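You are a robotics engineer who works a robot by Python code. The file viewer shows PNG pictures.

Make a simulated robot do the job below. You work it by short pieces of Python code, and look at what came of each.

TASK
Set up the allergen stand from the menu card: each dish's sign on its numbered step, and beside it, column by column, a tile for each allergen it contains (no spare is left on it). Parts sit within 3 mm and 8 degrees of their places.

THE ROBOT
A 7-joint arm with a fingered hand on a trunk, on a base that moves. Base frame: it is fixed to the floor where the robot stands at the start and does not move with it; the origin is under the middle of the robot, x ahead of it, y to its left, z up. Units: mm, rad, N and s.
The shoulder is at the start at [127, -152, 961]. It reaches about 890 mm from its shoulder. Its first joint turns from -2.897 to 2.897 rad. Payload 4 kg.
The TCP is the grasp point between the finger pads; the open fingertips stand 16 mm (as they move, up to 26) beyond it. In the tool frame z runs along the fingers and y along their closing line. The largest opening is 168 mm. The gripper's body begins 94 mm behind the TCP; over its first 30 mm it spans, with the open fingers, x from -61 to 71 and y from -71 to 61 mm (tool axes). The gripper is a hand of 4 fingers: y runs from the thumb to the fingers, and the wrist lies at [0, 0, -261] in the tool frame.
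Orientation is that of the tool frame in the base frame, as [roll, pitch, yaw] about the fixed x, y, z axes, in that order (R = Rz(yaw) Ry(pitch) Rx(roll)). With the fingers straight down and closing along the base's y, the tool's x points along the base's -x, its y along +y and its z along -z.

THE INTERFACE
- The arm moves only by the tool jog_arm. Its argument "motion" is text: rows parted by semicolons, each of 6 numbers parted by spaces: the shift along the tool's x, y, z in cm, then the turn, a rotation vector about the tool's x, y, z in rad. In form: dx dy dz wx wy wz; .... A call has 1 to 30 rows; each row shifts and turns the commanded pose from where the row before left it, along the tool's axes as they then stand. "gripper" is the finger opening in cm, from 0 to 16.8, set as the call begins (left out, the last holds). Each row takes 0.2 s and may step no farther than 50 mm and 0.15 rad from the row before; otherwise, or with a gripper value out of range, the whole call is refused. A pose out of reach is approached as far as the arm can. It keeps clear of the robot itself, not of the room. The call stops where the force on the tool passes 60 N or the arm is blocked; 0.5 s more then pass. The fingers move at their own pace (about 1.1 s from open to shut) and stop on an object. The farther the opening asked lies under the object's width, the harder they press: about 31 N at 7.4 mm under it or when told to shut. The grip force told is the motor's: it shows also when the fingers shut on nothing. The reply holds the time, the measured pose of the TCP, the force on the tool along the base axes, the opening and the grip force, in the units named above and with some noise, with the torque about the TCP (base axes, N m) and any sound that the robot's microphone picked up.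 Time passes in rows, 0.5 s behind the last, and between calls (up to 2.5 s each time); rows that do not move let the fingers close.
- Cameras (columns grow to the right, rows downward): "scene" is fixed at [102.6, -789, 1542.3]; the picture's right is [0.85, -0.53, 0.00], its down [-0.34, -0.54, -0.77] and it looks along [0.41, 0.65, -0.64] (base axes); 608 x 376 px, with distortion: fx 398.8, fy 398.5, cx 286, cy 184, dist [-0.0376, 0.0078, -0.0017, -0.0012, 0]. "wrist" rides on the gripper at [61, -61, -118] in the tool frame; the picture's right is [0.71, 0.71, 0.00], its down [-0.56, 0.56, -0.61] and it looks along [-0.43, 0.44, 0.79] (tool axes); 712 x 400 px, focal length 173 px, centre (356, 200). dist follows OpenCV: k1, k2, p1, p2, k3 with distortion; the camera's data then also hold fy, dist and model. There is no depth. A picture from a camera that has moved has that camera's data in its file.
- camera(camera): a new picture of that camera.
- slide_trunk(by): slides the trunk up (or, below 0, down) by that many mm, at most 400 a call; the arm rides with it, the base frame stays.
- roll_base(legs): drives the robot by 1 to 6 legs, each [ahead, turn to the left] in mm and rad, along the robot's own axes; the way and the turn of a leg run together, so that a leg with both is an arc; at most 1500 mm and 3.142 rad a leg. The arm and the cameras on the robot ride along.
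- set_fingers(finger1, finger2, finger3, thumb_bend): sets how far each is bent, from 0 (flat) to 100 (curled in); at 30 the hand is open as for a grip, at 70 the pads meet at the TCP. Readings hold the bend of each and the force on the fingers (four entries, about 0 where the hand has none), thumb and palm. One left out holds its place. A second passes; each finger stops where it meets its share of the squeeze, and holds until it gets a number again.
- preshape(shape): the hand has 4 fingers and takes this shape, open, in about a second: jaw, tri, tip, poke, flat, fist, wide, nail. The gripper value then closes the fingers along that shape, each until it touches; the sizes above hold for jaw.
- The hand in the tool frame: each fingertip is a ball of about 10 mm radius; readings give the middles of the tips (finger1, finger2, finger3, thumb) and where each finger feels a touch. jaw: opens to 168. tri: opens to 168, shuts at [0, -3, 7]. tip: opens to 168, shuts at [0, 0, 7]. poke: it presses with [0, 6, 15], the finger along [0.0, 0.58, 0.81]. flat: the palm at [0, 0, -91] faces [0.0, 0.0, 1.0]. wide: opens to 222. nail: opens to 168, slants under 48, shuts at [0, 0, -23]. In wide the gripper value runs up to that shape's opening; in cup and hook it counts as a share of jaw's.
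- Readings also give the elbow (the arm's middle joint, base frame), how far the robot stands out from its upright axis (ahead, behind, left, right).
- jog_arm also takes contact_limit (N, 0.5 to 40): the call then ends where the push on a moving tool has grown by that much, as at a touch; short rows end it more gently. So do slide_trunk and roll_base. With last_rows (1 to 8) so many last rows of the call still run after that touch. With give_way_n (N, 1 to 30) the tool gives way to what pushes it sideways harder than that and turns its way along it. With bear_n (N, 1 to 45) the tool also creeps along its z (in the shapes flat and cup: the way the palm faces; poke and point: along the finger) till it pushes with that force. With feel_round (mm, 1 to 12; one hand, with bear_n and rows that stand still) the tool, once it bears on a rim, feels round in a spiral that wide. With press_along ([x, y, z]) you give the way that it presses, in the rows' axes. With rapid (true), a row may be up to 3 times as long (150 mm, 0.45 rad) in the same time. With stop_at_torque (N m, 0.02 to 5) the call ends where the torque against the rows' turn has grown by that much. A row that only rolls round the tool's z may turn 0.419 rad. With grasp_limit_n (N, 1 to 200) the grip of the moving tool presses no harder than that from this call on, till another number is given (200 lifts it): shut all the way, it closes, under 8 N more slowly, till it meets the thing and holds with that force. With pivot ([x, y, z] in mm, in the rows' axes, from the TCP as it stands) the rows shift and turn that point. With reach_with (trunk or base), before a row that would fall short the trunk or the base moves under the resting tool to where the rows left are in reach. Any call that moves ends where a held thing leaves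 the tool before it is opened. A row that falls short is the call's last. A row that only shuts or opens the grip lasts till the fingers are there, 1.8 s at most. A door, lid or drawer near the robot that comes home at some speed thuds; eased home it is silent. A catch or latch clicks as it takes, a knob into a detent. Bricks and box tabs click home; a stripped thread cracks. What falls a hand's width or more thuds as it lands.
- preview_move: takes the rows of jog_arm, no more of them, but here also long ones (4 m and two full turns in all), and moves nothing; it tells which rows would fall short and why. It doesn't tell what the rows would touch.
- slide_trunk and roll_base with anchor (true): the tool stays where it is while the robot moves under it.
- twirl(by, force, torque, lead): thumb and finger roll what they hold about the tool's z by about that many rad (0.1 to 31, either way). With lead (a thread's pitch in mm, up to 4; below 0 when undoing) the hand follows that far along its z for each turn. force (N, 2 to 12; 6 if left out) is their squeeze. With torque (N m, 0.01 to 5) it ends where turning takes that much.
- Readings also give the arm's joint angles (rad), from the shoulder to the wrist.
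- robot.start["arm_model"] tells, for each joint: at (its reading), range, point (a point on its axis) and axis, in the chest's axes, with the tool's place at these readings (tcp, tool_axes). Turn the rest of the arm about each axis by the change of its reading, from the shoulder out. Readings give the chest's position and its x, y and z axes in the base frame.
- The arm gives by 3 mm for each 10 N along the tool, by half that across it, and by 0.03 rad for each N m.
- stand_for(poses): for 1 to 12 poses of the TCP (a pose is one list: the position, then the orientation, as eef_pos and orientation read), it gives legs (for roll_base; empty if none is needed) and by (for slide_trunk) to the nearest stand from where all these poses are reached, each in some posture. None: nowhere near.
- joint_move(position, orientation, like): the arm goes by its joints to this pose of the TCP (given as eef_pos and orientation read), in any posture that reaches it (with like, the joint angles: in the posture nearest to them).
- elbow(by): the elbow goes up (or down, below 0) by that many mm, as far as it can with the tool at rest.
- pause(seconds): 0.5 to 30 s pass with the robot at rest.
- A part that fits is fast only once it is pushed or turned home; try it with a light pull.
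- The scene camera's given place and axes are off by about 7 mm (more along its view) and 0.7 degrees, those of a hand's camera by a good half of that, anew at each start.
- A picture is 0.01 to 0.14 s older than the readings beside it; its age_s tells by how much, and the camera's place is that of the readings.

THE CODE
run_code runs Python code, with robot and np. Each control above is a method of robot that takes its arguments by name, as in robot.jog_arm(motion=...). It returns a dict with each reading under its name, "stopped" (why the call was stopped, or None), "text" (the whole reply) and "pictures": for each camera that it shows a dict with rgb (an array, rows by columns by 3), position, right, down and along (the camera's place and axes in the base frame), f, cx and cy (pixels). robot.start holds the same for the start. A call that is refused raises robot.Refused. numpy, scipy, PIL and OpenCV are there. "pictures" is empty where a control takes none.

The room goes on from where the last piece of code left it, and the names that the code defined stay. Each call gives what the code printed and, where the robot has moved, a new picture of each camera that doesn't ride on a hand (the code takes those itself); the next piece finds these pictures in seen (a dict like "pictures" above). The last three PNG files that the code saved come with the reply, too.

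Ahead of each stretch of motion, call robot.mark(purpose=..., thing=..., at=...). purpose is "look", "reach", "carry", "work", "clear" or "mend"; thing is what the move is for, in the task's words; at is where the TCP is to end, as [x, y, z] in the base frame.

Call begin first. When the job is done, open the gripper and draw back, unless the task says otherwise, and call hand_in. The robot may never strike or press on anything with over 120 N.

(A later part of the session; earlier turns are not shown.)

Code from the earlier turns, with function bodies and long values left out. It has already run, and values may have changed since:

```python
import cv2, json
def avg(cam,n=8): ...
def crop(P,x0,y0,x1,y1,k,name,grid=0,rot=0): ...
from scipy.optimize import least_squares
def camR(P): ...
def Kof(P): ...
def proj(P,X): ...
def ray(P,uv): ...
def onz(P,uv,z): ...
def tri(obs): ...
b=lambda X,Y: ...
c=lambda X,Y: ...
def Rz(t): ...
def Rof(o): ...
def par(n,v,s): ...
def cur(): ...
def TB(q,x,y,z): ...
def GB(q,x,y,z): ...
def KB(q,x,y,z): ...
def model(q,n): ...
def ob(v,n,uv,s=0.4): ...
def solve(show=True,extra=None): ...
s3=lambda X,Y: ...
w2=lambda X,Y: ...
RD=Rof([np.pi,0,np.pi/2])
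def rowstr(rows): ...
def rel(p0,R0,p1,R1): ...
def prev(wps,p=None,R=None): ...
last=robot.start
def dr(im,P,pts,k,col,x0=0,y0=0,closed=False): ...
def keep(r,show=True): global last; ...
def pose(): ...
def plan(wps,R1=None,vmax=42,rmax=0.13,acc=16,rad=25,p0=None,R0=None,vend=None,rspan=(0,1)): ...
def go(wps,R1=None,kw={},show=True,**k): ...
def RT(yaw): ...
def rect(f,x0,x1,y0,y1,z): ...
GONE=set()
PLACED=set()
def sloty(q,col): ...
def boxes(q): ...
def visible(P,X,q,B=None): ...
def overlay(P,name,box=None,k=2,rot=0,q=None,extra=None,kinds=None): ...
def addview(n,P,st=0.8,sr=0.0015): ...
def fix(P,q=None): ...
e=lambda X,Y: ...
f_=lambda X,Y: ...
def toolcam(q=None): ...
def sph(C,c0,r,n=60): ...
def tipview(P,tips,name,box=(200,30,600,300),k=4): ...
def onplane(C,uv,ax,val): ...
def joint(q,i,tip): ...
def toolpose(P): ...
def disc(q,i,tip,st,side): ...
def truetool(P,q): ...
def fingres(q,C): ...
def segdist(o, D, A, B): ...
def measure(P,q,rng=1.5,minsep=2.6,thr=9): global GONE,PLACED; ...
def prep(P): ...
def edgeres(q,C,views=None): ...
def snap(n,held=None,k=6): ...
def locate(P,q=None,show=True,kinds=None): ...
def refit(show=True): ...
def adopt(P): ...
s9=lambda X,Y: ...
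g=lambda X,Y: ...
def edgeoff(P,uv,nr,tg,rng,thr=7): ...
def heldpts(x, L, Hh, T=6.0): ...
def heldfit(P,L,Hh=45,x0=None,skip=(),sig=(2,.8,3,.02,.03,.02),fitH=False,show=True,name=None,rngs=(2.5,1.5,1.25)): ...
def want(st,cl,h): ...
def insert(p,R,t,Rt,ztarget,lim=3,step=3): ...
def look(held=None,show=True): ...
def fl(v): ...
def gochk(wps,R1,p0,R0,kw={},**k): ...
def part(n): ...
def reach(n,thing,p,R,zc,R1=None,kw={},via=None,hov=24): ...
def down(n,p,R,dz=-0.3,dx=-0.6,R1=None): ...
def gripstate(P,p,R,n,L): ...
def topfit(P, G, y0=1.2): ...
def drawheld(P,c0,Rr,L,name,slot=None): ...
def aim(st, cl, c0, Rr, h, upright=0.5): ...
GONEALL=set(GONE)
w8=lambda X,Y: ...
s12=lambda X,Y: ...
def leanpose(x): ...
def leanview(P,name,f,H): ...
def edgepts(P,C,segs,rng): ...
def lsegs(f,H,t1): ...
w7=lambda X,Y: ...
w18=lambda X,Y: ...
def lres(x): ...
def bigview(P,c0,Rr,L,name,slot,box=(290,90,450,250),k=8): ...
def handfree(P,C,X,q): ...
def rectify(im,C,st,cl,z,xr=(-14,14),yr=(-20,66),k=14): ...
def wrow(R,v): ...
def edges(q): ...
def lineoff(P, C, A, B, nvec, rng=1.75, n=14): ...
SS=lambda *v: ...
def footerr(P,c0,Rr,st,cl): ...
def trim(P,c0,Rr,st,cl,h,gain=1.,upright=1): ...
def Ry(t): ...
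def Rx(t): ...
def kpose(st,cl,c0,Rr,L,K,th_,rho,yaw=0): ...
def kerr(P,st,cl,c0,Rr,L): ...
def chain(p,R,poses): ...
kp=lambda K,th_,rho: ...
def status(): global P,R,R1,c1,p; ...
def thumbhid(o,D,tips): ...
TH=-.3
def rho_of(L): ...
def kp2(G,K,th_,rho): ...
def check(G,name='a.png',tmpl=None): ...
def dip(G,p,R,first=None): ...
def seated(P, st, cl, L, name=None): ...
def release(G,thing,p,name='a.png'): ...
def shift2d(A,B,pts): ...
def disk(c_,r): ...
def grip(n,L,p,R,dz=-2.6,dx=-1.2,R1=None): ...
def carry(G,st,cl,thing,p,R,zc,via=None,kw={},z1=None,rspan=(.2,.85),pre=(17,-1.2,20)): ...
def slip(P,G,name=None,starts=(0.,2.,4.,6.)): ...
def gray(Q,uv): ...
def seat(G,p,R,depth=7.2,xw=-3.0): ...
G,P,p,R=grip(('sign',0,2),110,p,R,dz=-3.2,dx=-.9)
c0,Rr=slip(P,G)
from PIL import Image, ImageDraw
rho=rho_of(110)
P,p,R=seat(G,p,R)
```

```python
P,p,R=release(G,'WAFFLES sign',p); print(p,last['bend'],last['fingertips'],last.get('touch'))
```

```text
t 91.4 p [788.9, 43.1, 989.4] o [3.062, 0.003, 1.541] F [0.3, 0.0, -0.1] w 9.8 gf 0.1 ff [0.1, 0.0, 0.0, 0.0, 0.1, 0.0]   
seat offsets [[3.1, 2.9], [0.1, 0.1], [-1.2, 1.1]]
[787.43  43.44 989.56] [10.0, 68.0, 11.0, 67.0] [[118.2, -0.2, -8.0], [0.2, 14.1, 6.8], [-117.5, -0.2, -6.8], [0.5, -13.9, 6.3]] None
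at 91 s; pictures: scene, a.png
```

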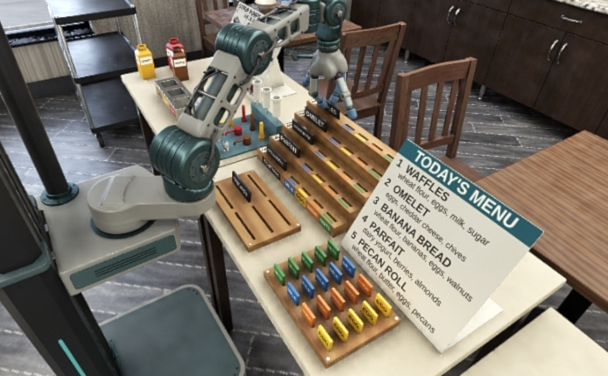

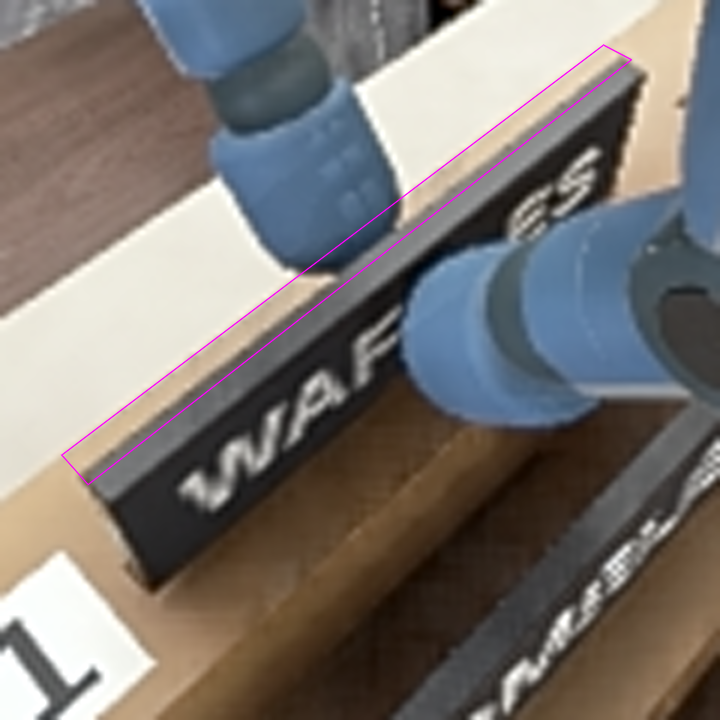

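```python
def fitseat(P,st,cl,L,x0=None,name='a.png'):
    q=cur(); Rk=Rz(q['kyaw']); so=model(q,('slot',st,cl,0)); C_=fix(P,P['q'])
    def edges(x):
        # x: lean at top (mm), along (mm), top height, roll
        top=so+Rk@[x[0],x[1],x[2]]; Rr=Rk@Rx(x[3])@Ry(x[0]/36.)
        f=lambda a,b,c: top+Rr@[a,b,c]
        return dict(tn=(f(-3,L/2,0),f(-3,-L/2,0)),tf=(f(3,L/2,0),f(3,-L/2,0)),tl=(f(-3,L/2,0),f(3,L/2,0)),tr=(f(-3,-L/2,0),f(3,-L/2,0)),vl=(f(-3,L/2,-2),f(-3,L/2,-28)),vr=(f(-3,-L/2,-2),f(-3,-L/2,-24)))
    x=np.array(x0 if x0 is not None else [0,0,33,0.],float); o=toolcam()['position']
    for rng in (2.5,1.75,1.25):
        E=edges(x); M=[]
        for k,(A,B) in E.items():
            uv=proj(C_,[A,B]); ln=np.linalg.norm(uv[1]-uv[0]); tg=(uv[1]-uv[0])/ln; nr=np.array([-tg[1],tg[0]]); m=max(2,int(ln/2))
            for t in ((np.arange(m)+1)/(m+1) if k not in('tl','tr') else (.35,.5,.65)):
                X=A+t*(B-A); Xt=P['R'].T@(X-P['p'])
                if thumbhid(o,(Xt-o)[None],P['tips'])[0]: continue
                u=proj(C_,X)[0]; of=edgeoff(P,u,nr,tg,rng)
                if of is not None: M.append((k,t,u+of*nr,nr))
        def res(x):
            E=edges(x); X=np.array([E[k][0]+t*(E[k][1]-E[k][0]) for k,t,*_ in M])
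            return np.r_[((proj(C_,X)-[m[2] for m in M])*[m[3] for m in M]).sum(1)/.4,x[1]/.5,x[3]/.05]
        oo=least_squares(res,x,x_scale=[1,1,1,.01],loss='soft_l1'); x=oo.x
    print('top: across %.1f along %.1f height %.1f roll %.3f'%tuple(x),'n',len(M),'rms %.2f'%(np.sqrt(np.mean(oo.fun**2))*.4))
    if name:
        b_=(305,120,425,240) if L>60 else (325,135,405,220); k=8 if L>60 else 11
        im=cv2.resize(np.clip((P['rgb']/255)**.8*255,0,255).astype(np.uint8)[b_[1]:b_[3],b_[0]:b_[2]],None,fx=k,fy=k,interpolation=cv2.INTER_CUBIC)
        for A,B in edges(x).values(): dr(im,C_,np.array([A,B]),k,(255,0,255),b_[0],b_[1],False)
        Image.fromarray(np.rot90(im,2)).save(name)
    return x
x=fitseat(P,1,-1,110,[-4,0,33,0],'b.png')
P,p,R=look(show=False)
x=fitseat(P,1,-1,110,x); seated(P,1,-1,110)
```

```text
top: across -2.7 along 0.0 height 31.1 roll -0.001 n 125 rms 0.31
top: across -2.7 along 0.0 height 31.1 roll -0.001 n 125 rms 0.31
seat offsets [[3.1, 2.9], [0.2, 0.1], [-1.2, 1.1]]
at 91 s; pictures: b.png, a.png
```

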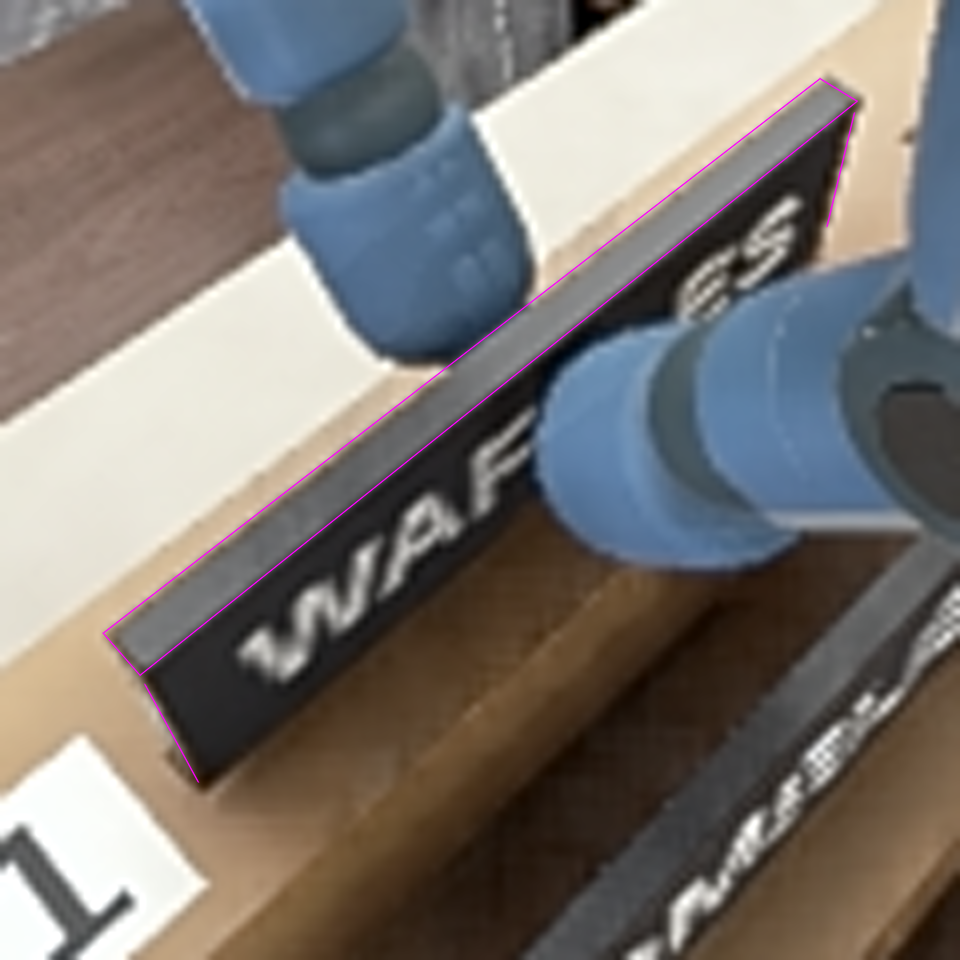

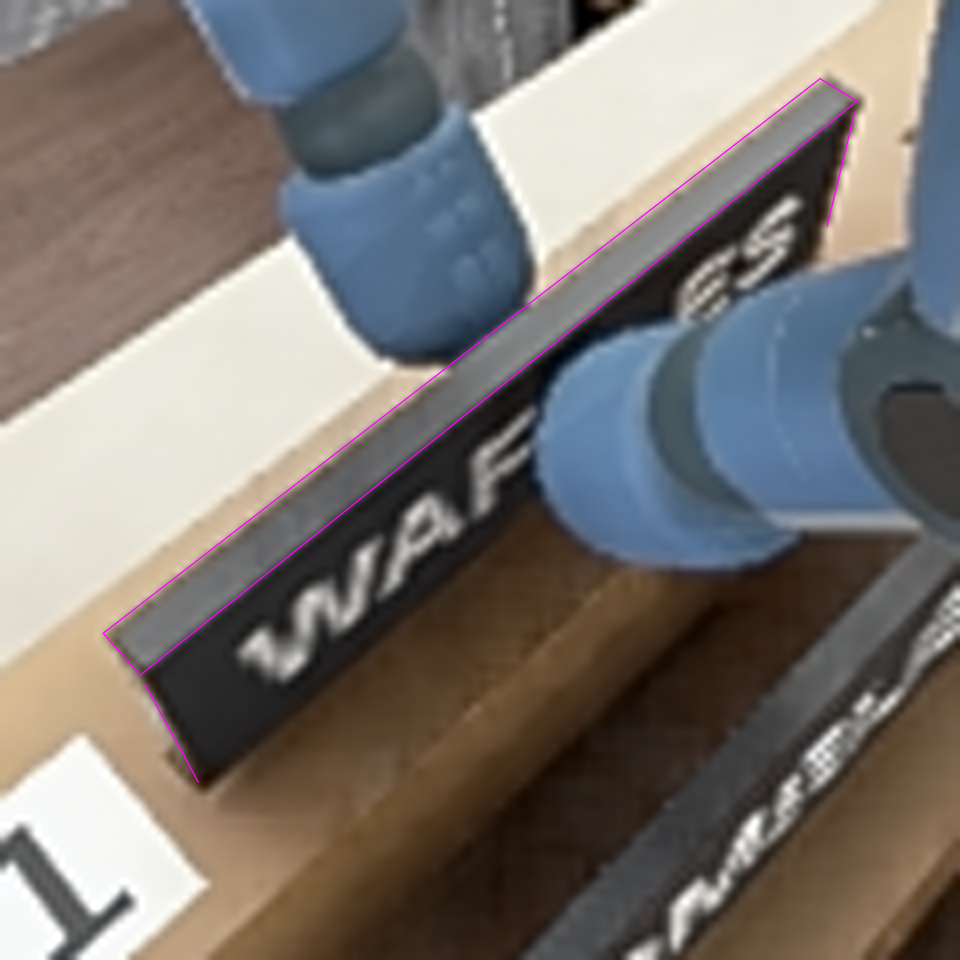

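```python
RG=0.10
def RTile(roll=None): return Rz(cur()['tyaw'])@Rx(RG if roll is None else roll)@RD
n=('tile',3,0); print(part(n))
P,p,R=reach(n,'EGG tile',p,R,1030,R1=RTile(),via=[[560,-220,975]])
print(last['stopped'],last['bend'],last['fingertips'],last.get('touch'))
Image.fromarray(np.rot90(cv2.resize(P['rgb'],None,fx=2,fy=2,interpolation=cv2.INTER_CUBIC),2)).save('a.png')
```

```text
(array([ 389.94, -491.11,  853.2 ]), np.float64(-0.03843071872213199))
t 96.0 p [394.0, -493.6, 877.0] o [3.138, -0.102, 1.538] F [-1.1, 0.1, -0.5] w 10.7 gf 0.0 ff [0.1, 0.0, 0.0, 0.0, 0.0, 0.0]   
W51 edges 188 rms 0.32 dt [ 0.74 -0.37  1.04] dr [ 1.57  2.2  -1.33] TCP [ 392.68 -492.06  877.45] rot [ 99.38  -5.42 -34.84]
None [4.0, 68.0, 5.0, 67.0] [[123.6, -0.1, -12.7], [0.6, 15.0, 7.3], [-123.8, -0.2, -12.3], [0.6, -15.7, 6.4]] None
Traceback (most recent call last):
  File "code77", line 6, in <module>
    Image.fromarray(np.rot90(cv2.resize(P['rgb'],None,fx=2,fy=2,interpolation=cv2.INTER_CUBIC),2)).save('a.png')
    ~~~~~~~~~~~~~~~^^^^^^^^^^^^^^^^^^^^^^^^^^^^^^^^^^^^^^^^^^^^^^^^^^^^^^^^^^^^^^^^^^^^^^^^^^^^^^^
TypeError: Cannot handle this data type: (1, 1, 3), <f8
at 96 s; pictures: scene
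```

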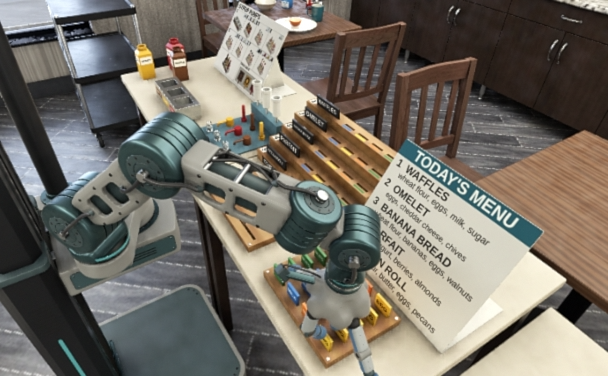

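```python
def view(P,name='a.png',b_=(250,60,520,300),k=4,tiles=True):
    im=cv2.resize(np.clip((P['rgb']/255)**.8*255,0,255).astype(np.uint8)[b_[1]:b_[3],b_[0]:b_[2]],None,fx=k,fy=k,interpolation=cv2.INTER_CUBIC)
    q=cur(); C_=fix(P,P['q'])
    if tiles:
        for c in range(4):
            for r in range(5):
                if ('tile',c,r) in GONEALL: continue
                t,yaw=part(('tile',c,r)); Rk=Rz(yaw)
                dr(im,C_,np.array([t+Rk@v for v in ([-3,20,0],[3,20,0],[3,-20,0],[-3,-20,0])]),k,(255,0,255),b_[0],b_[1],True)
    Image.fromarray(np.rot90(im,2)).save(name)
view(P)
```

```text
at 96 s; pictures: a.png
```

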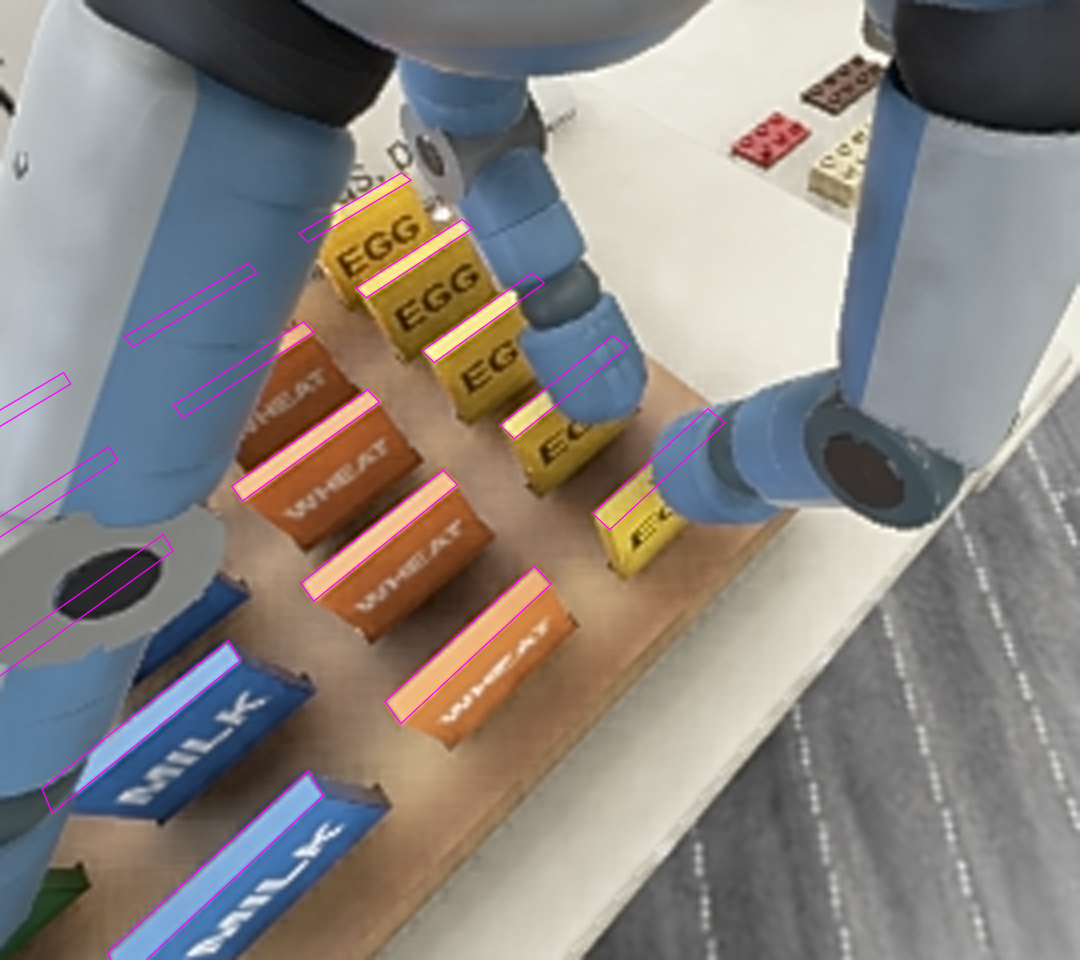

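```python
def gripT(n,p,R,dz=-1.8,dx=-1.0,roll=None,fing=dict(finger1=0,finger3=0)):
    down(n,p,R,dz=dz,dx=dx,R1=RTile(roll)); print(last['bend'],last.get('touch'))
    keep(robot.jog_arm(motion='0 0 0 0 0 0',gripper=0,grasp_limit_n=14)); print(last['bend'],last['fingertips'],last.get('touch'))
    if fing: keep(robot.set_fingers(**fing)); print(last['bend'],last['fingertips'],last.get('touch'))
    GONE.add(n); GONEALL.add(n)
    P,p,R=look(held=40); G=gripstate(P,p,R,n,40); topfit(P,G,y0=1.2); drawheld(P,G['c'],G['Rr'],40,'b.png')
    return G,P,p,R
G,P,p,R=gripT(n,p,R)
```

```text
t 97.1 p [389.0, -491.9, 850.5] o [-3.137, -0.105, 1.538] F [0.5, 0.5, -0.4] w 10.7 gf 0.0 ff [0.0, 0.0, 0.1, 0.0, 0.0, 0.1]   
[4.0, 68.0, 5.0, 67.0] None
t 98.4 p [389.3, -491.8, 850.6] o [-3.137, -0.105, 1.538] F [0.7, 1.2, 0.9] w 3.1 gf 14.5 ff [0.0, 13.8, 0.1, 0.1, 13.2, 0.1]   
[16.0, 70.0, 16.0, 69.0] [[111.4, 0.2, -1.8], [-0.5, 9.3, 6.0], [-110.7, 0.6, -3.5], [0.2, -10.0, 6.4]] [None, [-0.1, 2.0, 7.0], None, [-0.5, -3.5, 5.4]]
t 99.4 p [389.1, -491.8, 850.7] o [-3.137, -0.105, 1.538] F [0.4, -0.4, -0.7] w 99.5 gf 13.3 ff [0.0, 13.1, 0.1, 0.0, 12.6, 0.0]   
[13.0, 70.0, 8.0, 69.0] [[113.3, -0.4, -4.9], [-0.5, 9.3, 6.0], [-121.1, 0.3, -9.4], [0.2, -10.0, 6.4]] [None, [-0.1, 2.1, 6.3], None, [-0.4, -3.8, 6.3]]
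W52 edges 224 rms 0.34 dt [ 0.17 -1.13 -0.48] dr [ 0.19  1.16 -1.74] TCP [ 388.55 -491.05  851.97] rot [104.94   2.78 -34.4 ]
in slot: along -0.72 lean -1.12 mm yaw -0.002 top [-0.6   0.26 -1.28] foot [-5.21  1.76 42.45] {'tn': 6, 'tf': 14, 'tl': 3, 'tr': 3, 'vr': 1}
at 99 s; pictures: scene, b.png
```

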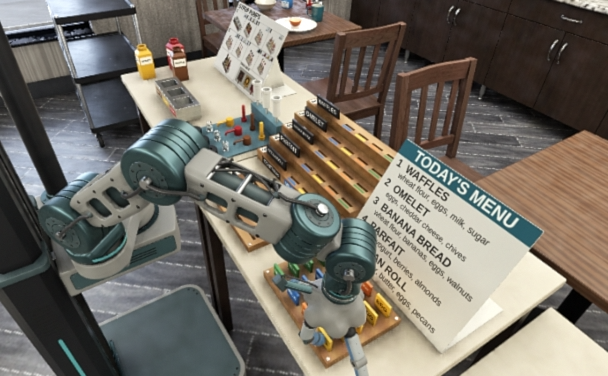

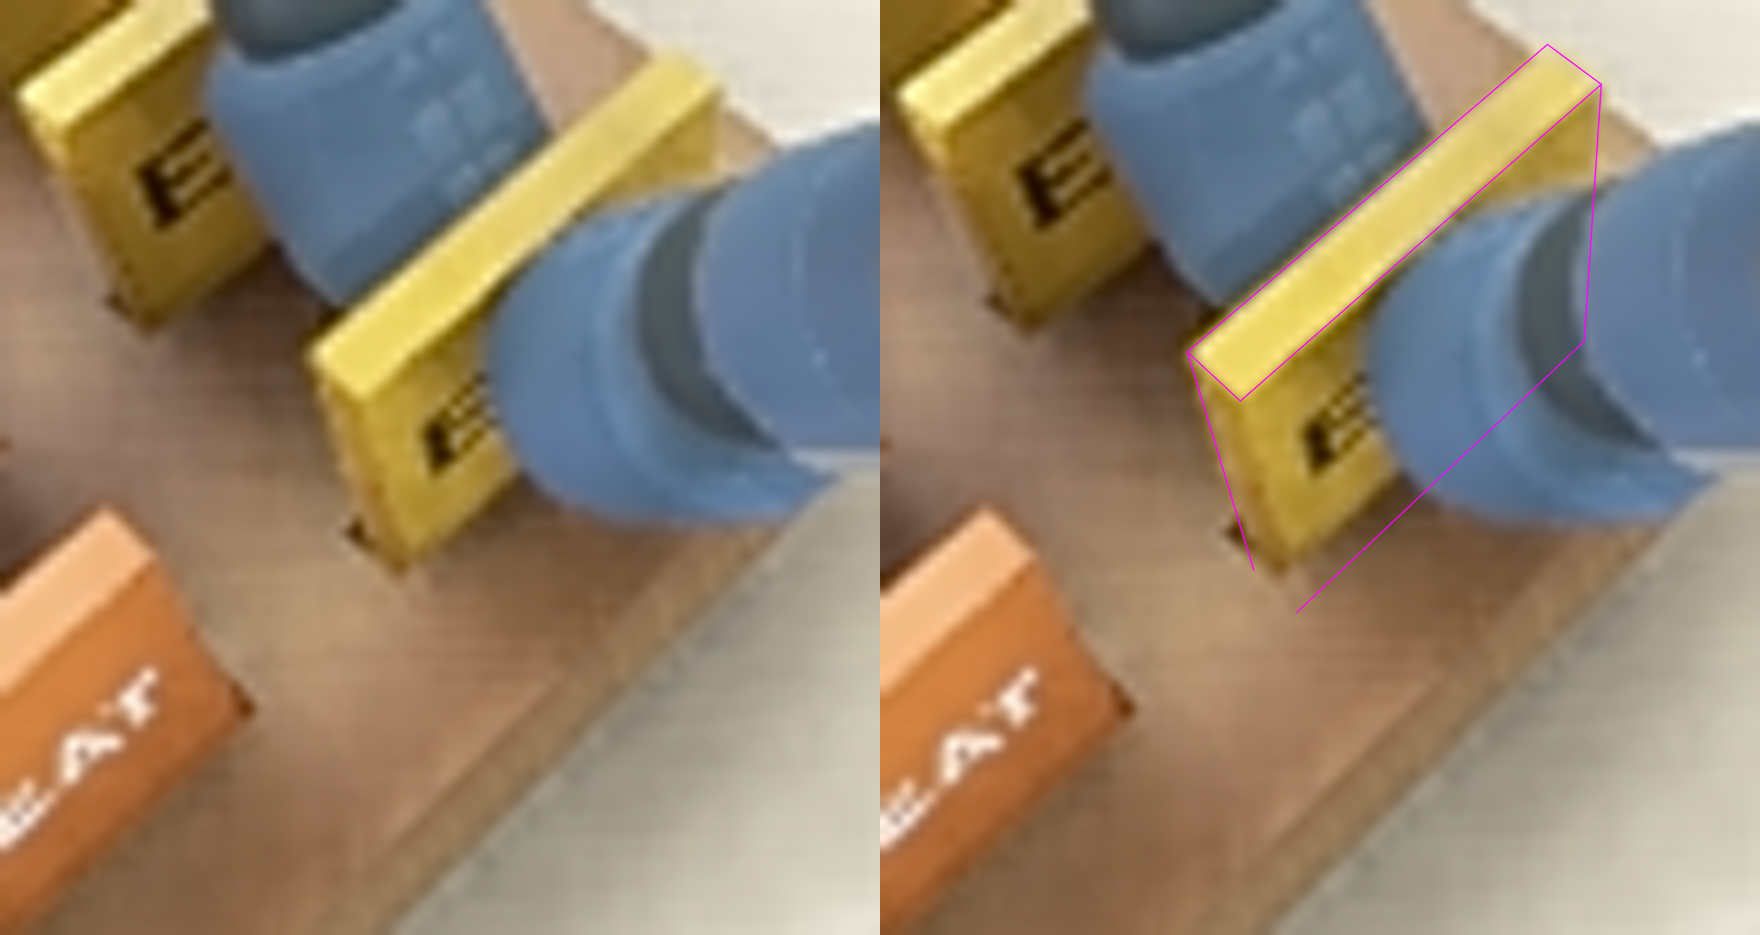

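```python
P,p,R=carry(G,5,1,'EGG tile',p,R,915,z1=918,rspan=(.3,.9))
```

```text
t 103.2 p [604.3, -114.2, 882.5] o [2.876, -0.009, 1.57] F [0.5, 0.0, -0.1] w 100.2 gf 12.8 ff [0.0, 12.5, 0.0, 0.1, 12.5, 0.1]   
[13.0, 70.0, 7.0, 69.0] [None, [0.6, 3.0, 7.1], None, [-0.1, -3.5, 6.3]]
W53 edges 360 rms 0.32 dt [1.07 0.34 1.08] dr [-0.66  0.97  0.17] TCP [ 604.57 -113.71  882.9 ] rot [  10.57 -263.93   -2.06]
slip [-0.02  0.01 -0.14] [ 7.15  1.69 -0.52] ncc 0.95 top [-0.63  0.32 -1.43] foot [-5.16  1.51 42.32]
corner [ 6.31 18.33  4.42] pitch,roll,yaw [-292.15  -88.59   -3.92]
at 103 s; pictures: scene, a.png
```

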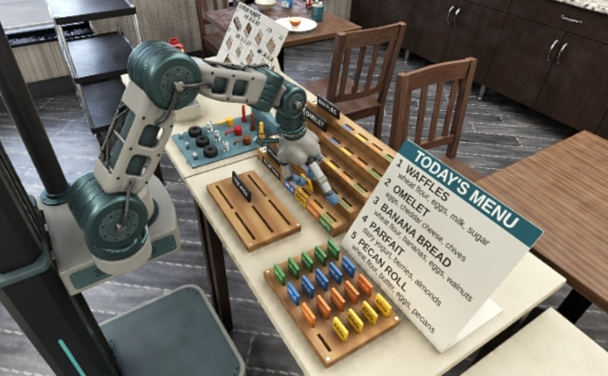

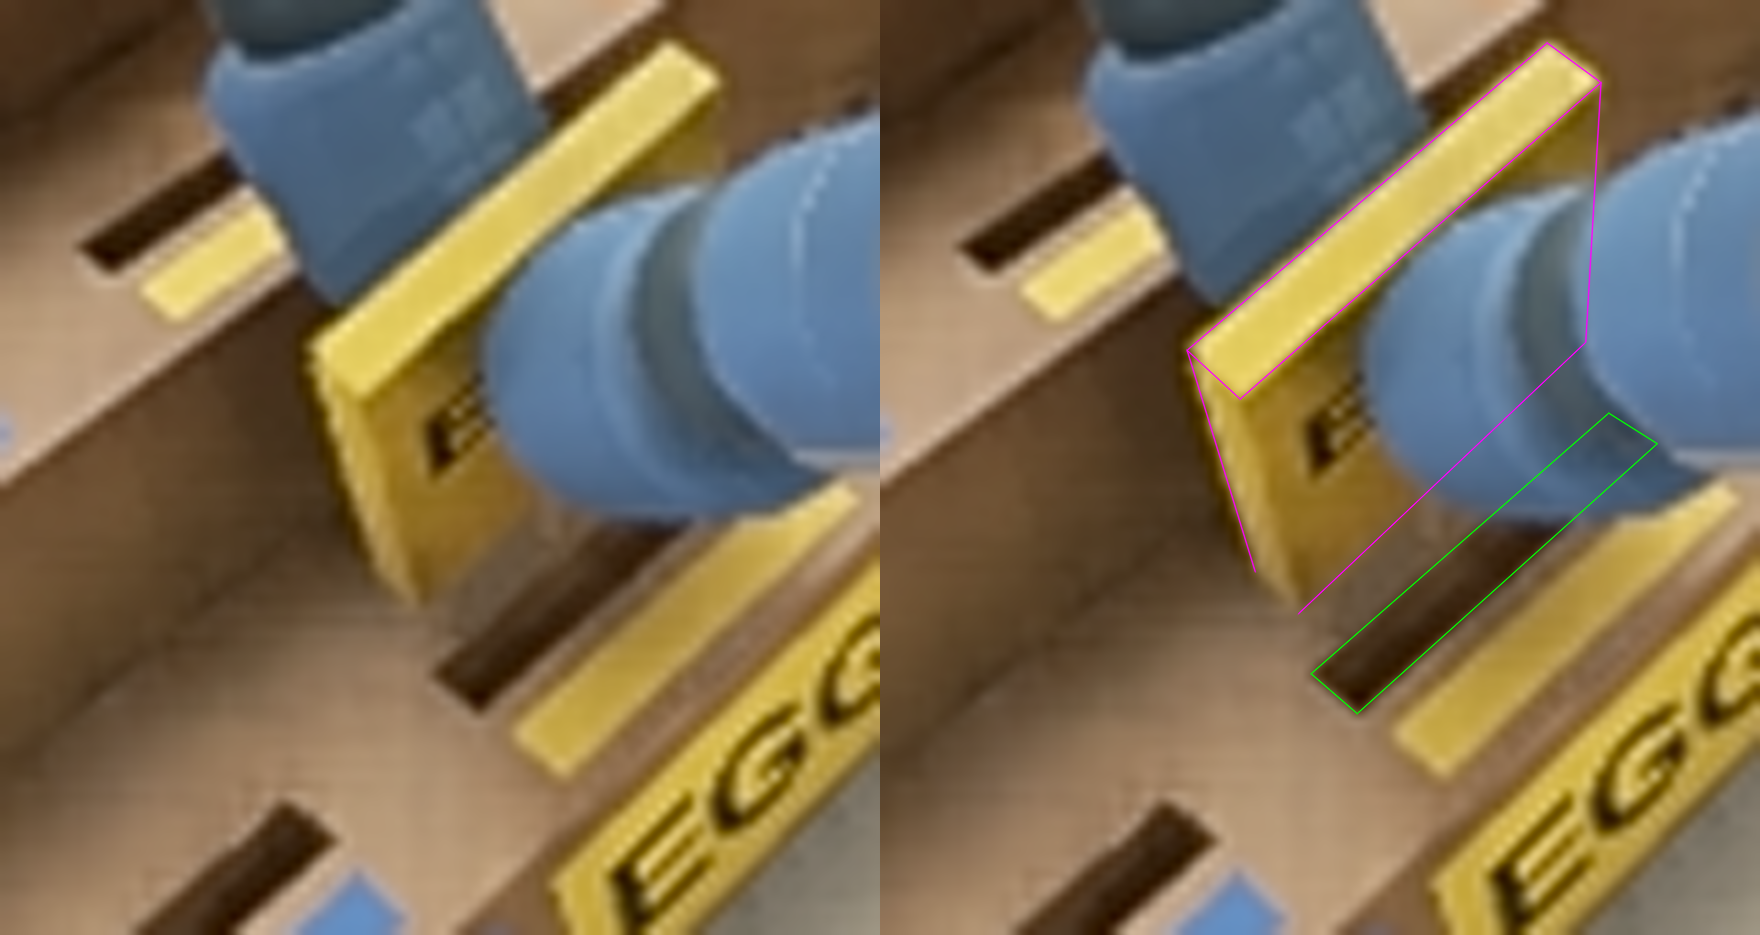

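```python
P,p,R=dip(G,p,R)
```

```text
t 104.6 p [594.0, -113.2, 878.4] o [2.869, -0.005, 1.578] F [0.6, 0.1, -0.3] w 100.2 gf 12.1 ff [0.1, 12.7, 0.0, 0.0, 12.5, 0.1]   
[None, [0.0, 2.6, 7.1], None, [0.5, -3.8, 5.9]]
W54 edges 344 rms 0.38 dt [0.07 1.43 0.36] dr [ 0.51 -0.31  0.68] TCP [ 594.25 -113.49  877.71] rot [   6.91 -270.81    7.35]
slip [-0.03  0.01 -0.33] [-3.15 -0.23  2.34] ncc 0.94 top [-0.63  0.24 -1.61] foot [-5.25  1.87 42.12]
corner [-3.45 18.1  -0.53] pitch,roll,yaw [-309.58  -94.05   -0.08]
at 105 s; pictures: scene, a.png
```

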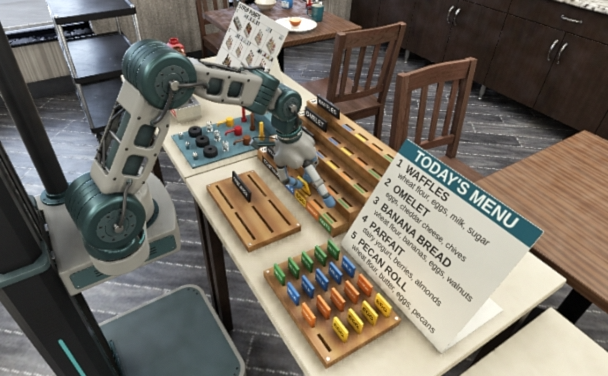

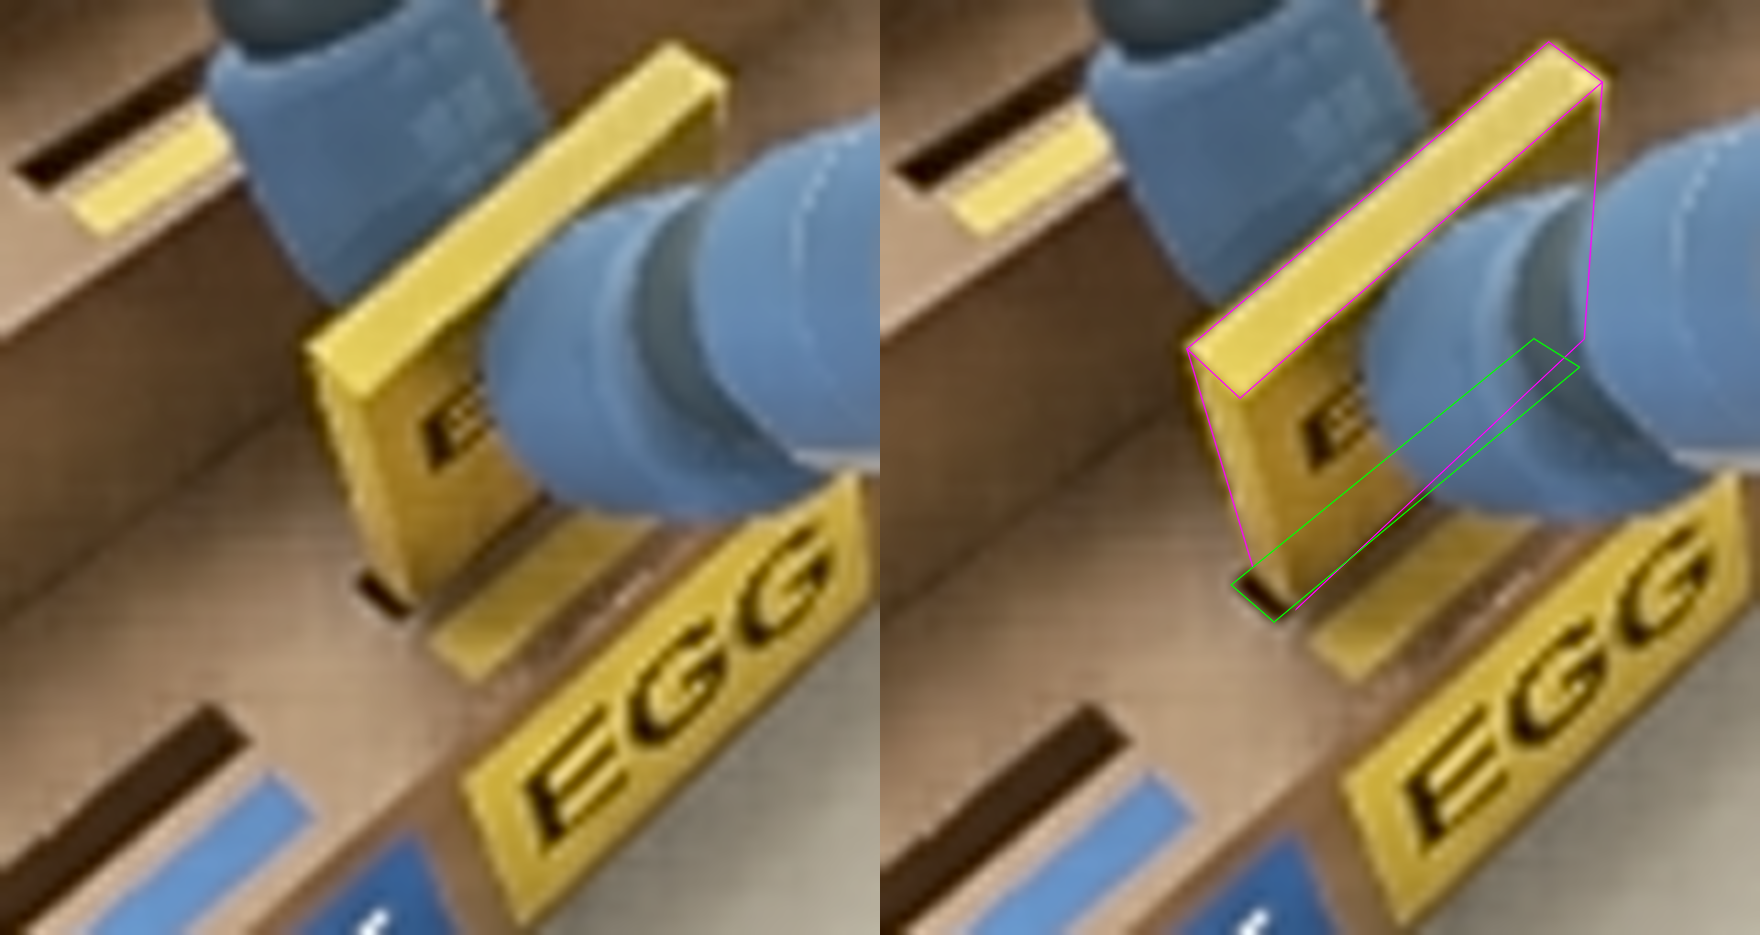

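```python
P,p,R=seat(G,p,R)
```

```text
t 106.2 p [607.0, -115.0, 870.7] o [3.136, -0.105, 1.55] F [-0.1, 0.0, 0.0] w 100.2 gf 12.9 ff [0.0, 13.2, 0.1, 0.0, 12.5, 0.0]   
[None, [0.2, 1.8, 7.0], None, [-0.3, -4.1, 5.7]]
W55 edges 461 rms 0.34 dt [ 0.35  0.41 -0.39] dr [-0.21  1.63 -0.6 ] TCP [ 605.73 -115.14  871.83] rot [103.56  -4.84 -20.91]
slip [-0.14 -0.03  0.04] [-31.09 -12.68  -3.16] ncc 0.96 top [-0.65  0.   -1.21] foot [-5.81  2.88 42.39]
corner [-2.27 20.1  -6.74] pitch,roll,yaw [-69.16 -13.87   0.94]
at 106 s; pictures: scene, a.png
```

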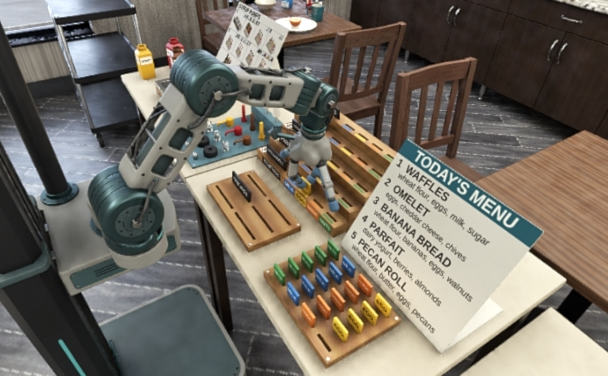

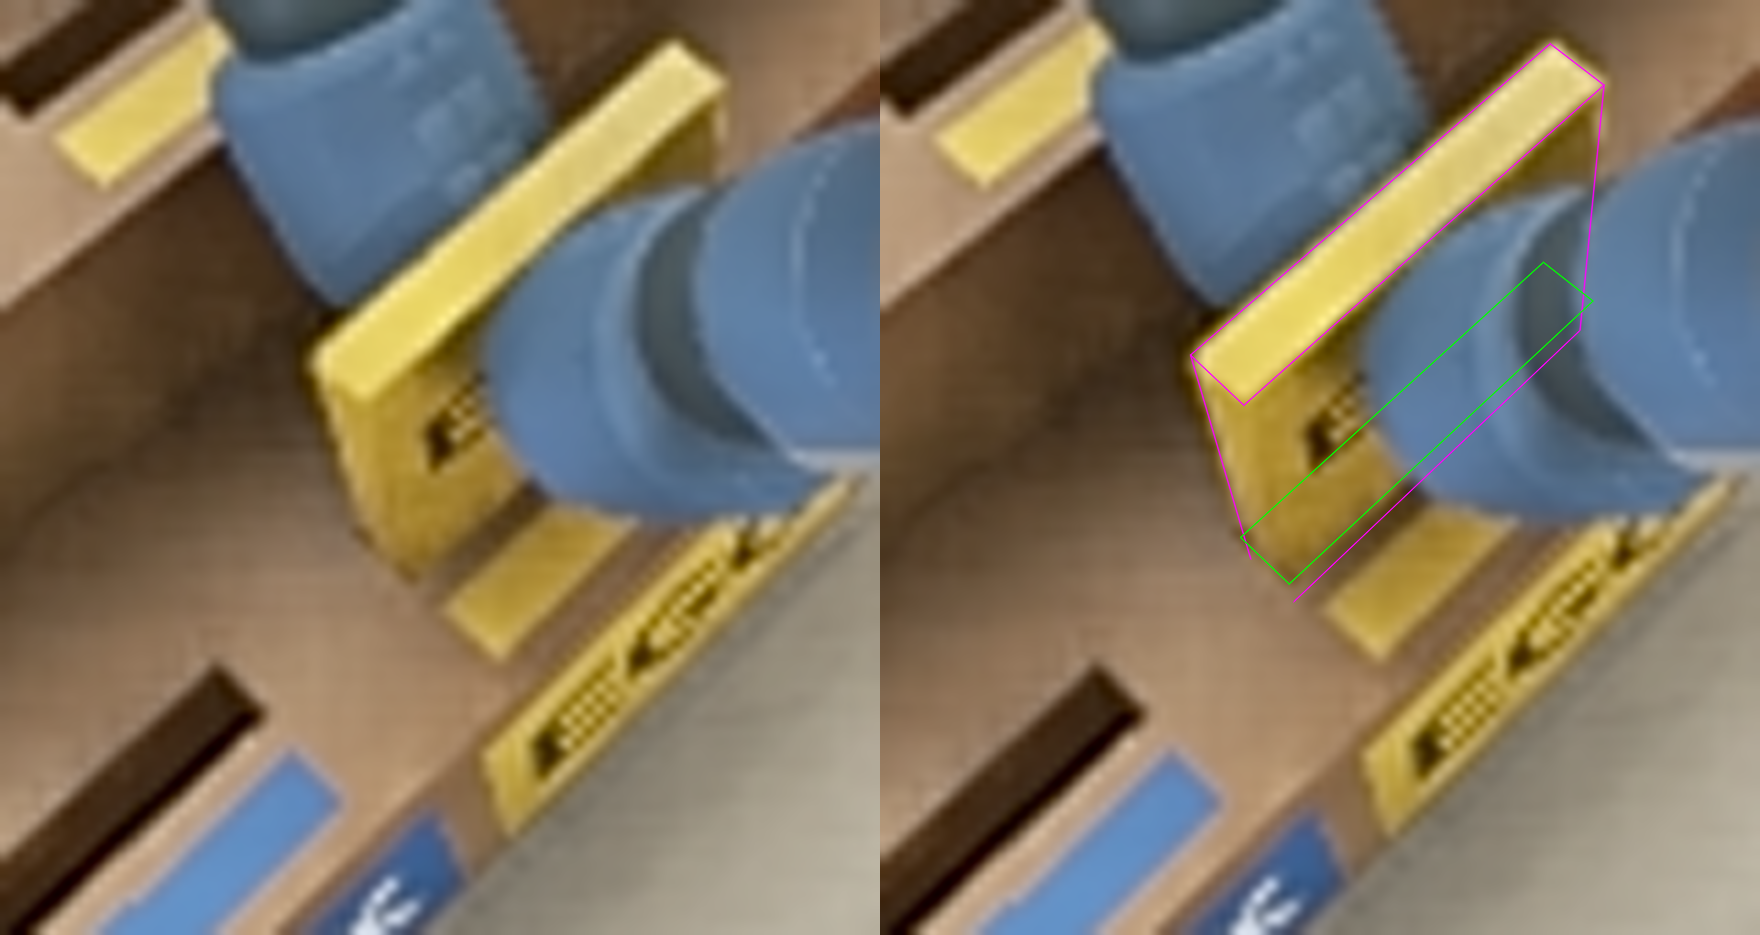

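```python
def releaseT(G,thing,p,name='a.png'):
    robot.mark(purpose='clear',thing=thing,at=fl(p+[0,0,35]))
    keep(robot.jog_arm(motion='0 0 0 0 0 0',gripper=1.1)); PLACED.add((G['st'],G['cl'])); print(last['bend'],last['fingertips'],last.get('touch'))
    P,p,R=look(show=False); SEAT[(G['st'],G['cl'])]=fitseat(P,G['st'],G['cl'],G['L'],[-1,0,33,0],name); return P,p,R
SEAT={}
P,p,R=releaseT(G,'EGG tile',p)
```

```text
t 107.5 p [606.9, -115.0, 870.7] o [3.136, -0.104, 1.55] F [-0.1, -0.3, -0.3] w 10.8 gf 0.1 ff [0.0, 0.0, 0.0, 0.0, 0.0, 0.0]   
[6.0, 68.0, 5.0, 67.0] [[122.2, -0.3, -10.3], [0.3, 14.6, 6.9], [-124.1, 0.2, -13.2], [0.5, -15.4, 6.1]] None
top: across 0.1 along 0.7 height 33.3 roll -0.006 n 54 rms 0.41
at 108 s; pictures: scene, a.png
```

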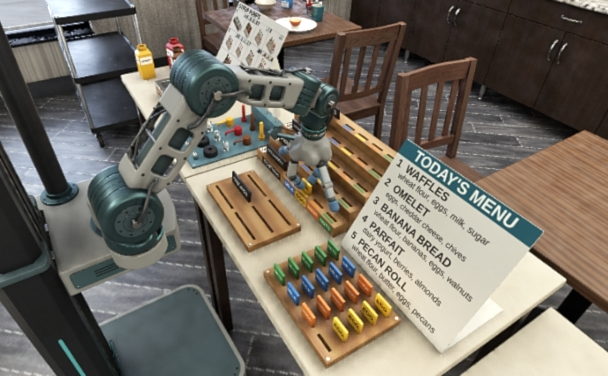

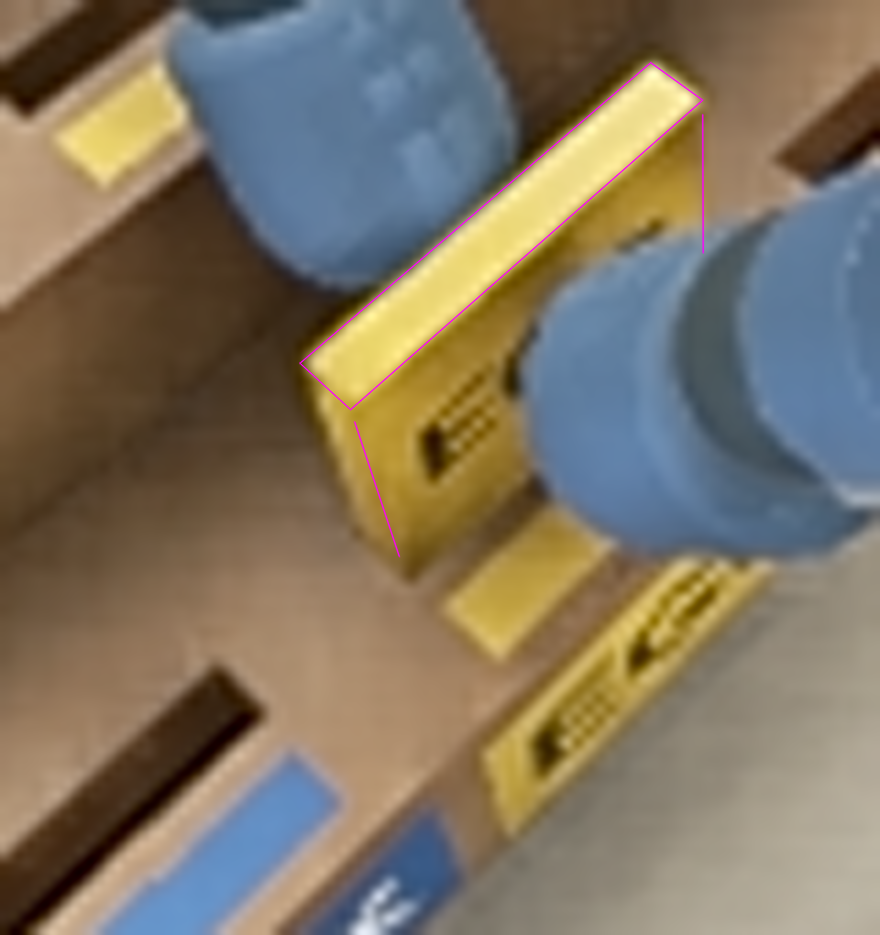

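```python
def ok(c,msg):
    if not c: raise Exception('HALT: '+msg)
def Fn(): return np.linalg.norm(last['force']) if 'force' in last else 0
print([k for k in last.keys()])
def pick(n,thing,p,R,zc,via=None,kw={},roll=None,fing=dict(finger1=0,finger3=0),dz=-1.8):
    P,p,R=reach(n,thing,p,R,zc,R1=RTile(roll),via=via,kw=kw); t,_=part(n)
    ok(not last['stopped'] and not last.get('touch') and np.linalg.norm(p-t-[0,0,24])<7,'reach')
    down(n,p,R,dz=dz,dx=-1.0,R1=RTile(roll)); print(last['bend'],last.get('touch'))
    ok(not last['stopped'] and not last.get('touch'),'down')
    keep(robot.jog_arm(motion='0 0 0 0 0 0',gripper=0,grasp_limit_n=14)); print(last['bend'],last.get('touch'))
    if fing: keep(robot.set_fingers(**fing)); print(last['bend'],last['fingertips'],last.get('touch'))
    GONE.add(n); GONEALL.add(n)
    P,p,R=look(held=40); G=gripstate(P,p,R,n,40); topfit(P,G,y0=1.2); drawheld(P,G['c'],G['Rr'],40,'b.png')
    return G,P,p,R
G,P,p,R=pick(('tile',3,1),'EGG tile',p,R,912)
```

```text
['stopped', 'text', 'time_s', 'eef_pos', 'orientation', 'ft_force', 'mean force', 'torque', 'width', 'gripper_force', 'shape', 'bend', 'finger forces', 'fingertips', 'joint angles', 'elbow', "joints allow a turn about the tool's z of", 'trunk travel left (down, up)', 'robot x, y, heading', 'stands out', 'chest position', 'chest axes', 'pictures']
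t 110.9 p [426.2, -493.6, 876.9] o [3.139, -0.099, 1.53] F [-0.5, -0.2, 0.3] w 11.3 gf 0.0 ff [0.0, 0.0, 0.0, 0.1, 0.1, 0.0]   
W57 edges 274 rms 0.39 dt [ 0.08 -0.67 -0.21] dr [ 1.9   1.1  -1.63] TCP [ 424.7  -492.69  876.22] rot [100.12  -3.85 -40.42]
t 111.9 p [425.9, -493.3, 852.3] o [3.139, -0.099, 1.53] F [-0.1, 0.0, 0.2] w 11.3 gf 0.0 ff [0.0, 0.0, 0.1, 0.0, 0.1, 0.1]   
[5.0, 68.0, 5.0, 67.0] None
t 113.3 p [426.0, -493.2, 852.4] o [3.139, -0.099, 1.53] F [0.3, -0.4, 0.8] w 4.4 gf 14.0 ff [0.0, 12.5, 0.1, 0.1, 12.1, 0.1]   
[15.0, 70.0, 16.0, 68.0] [None, [0.1, 1.7, 6.9], None, [0.2, -4.3, 4.6]]
t 114.2 p [425.8, -493.2, 852.5] o [3.139, -0.099, 1.53] F [0.4, 0.1, 0.9] w 110.9 gf 12.4 ff [0.1, 12.2, 0.0, 0.0, 12.2, 0.0]   
[4.0, 70.0, 5.0, 69.0] [[124.3, 0.0, -12.7], [-0.3, 9.0, 6.3], [-122.7, 0.0, -11.7], [-0.2, -9.9, 5.6]] [None, [0.0, 2.1, 5.8], None, [-0.5, -4.5, 6.6]]
W58 edges 268 rms 0.39 dt [ 1.04 -1.11 -0.75] dr [-0.46  1.33 -1.23] TCP [ 424.98 -492.6   852.26] rot [ 99.28  -2.88 -41.19]
in slot: along -0.69 lean -0.38 mm yaw 0.002 top [-0.45  0.55 -0.99] foot [-4.81  0.95 42.79] {'tn': 6, 'tf': 14, 'tl': 3, 'tr': 3, 'vr': 1}
at 114 s; pictures: scene, b.png
```

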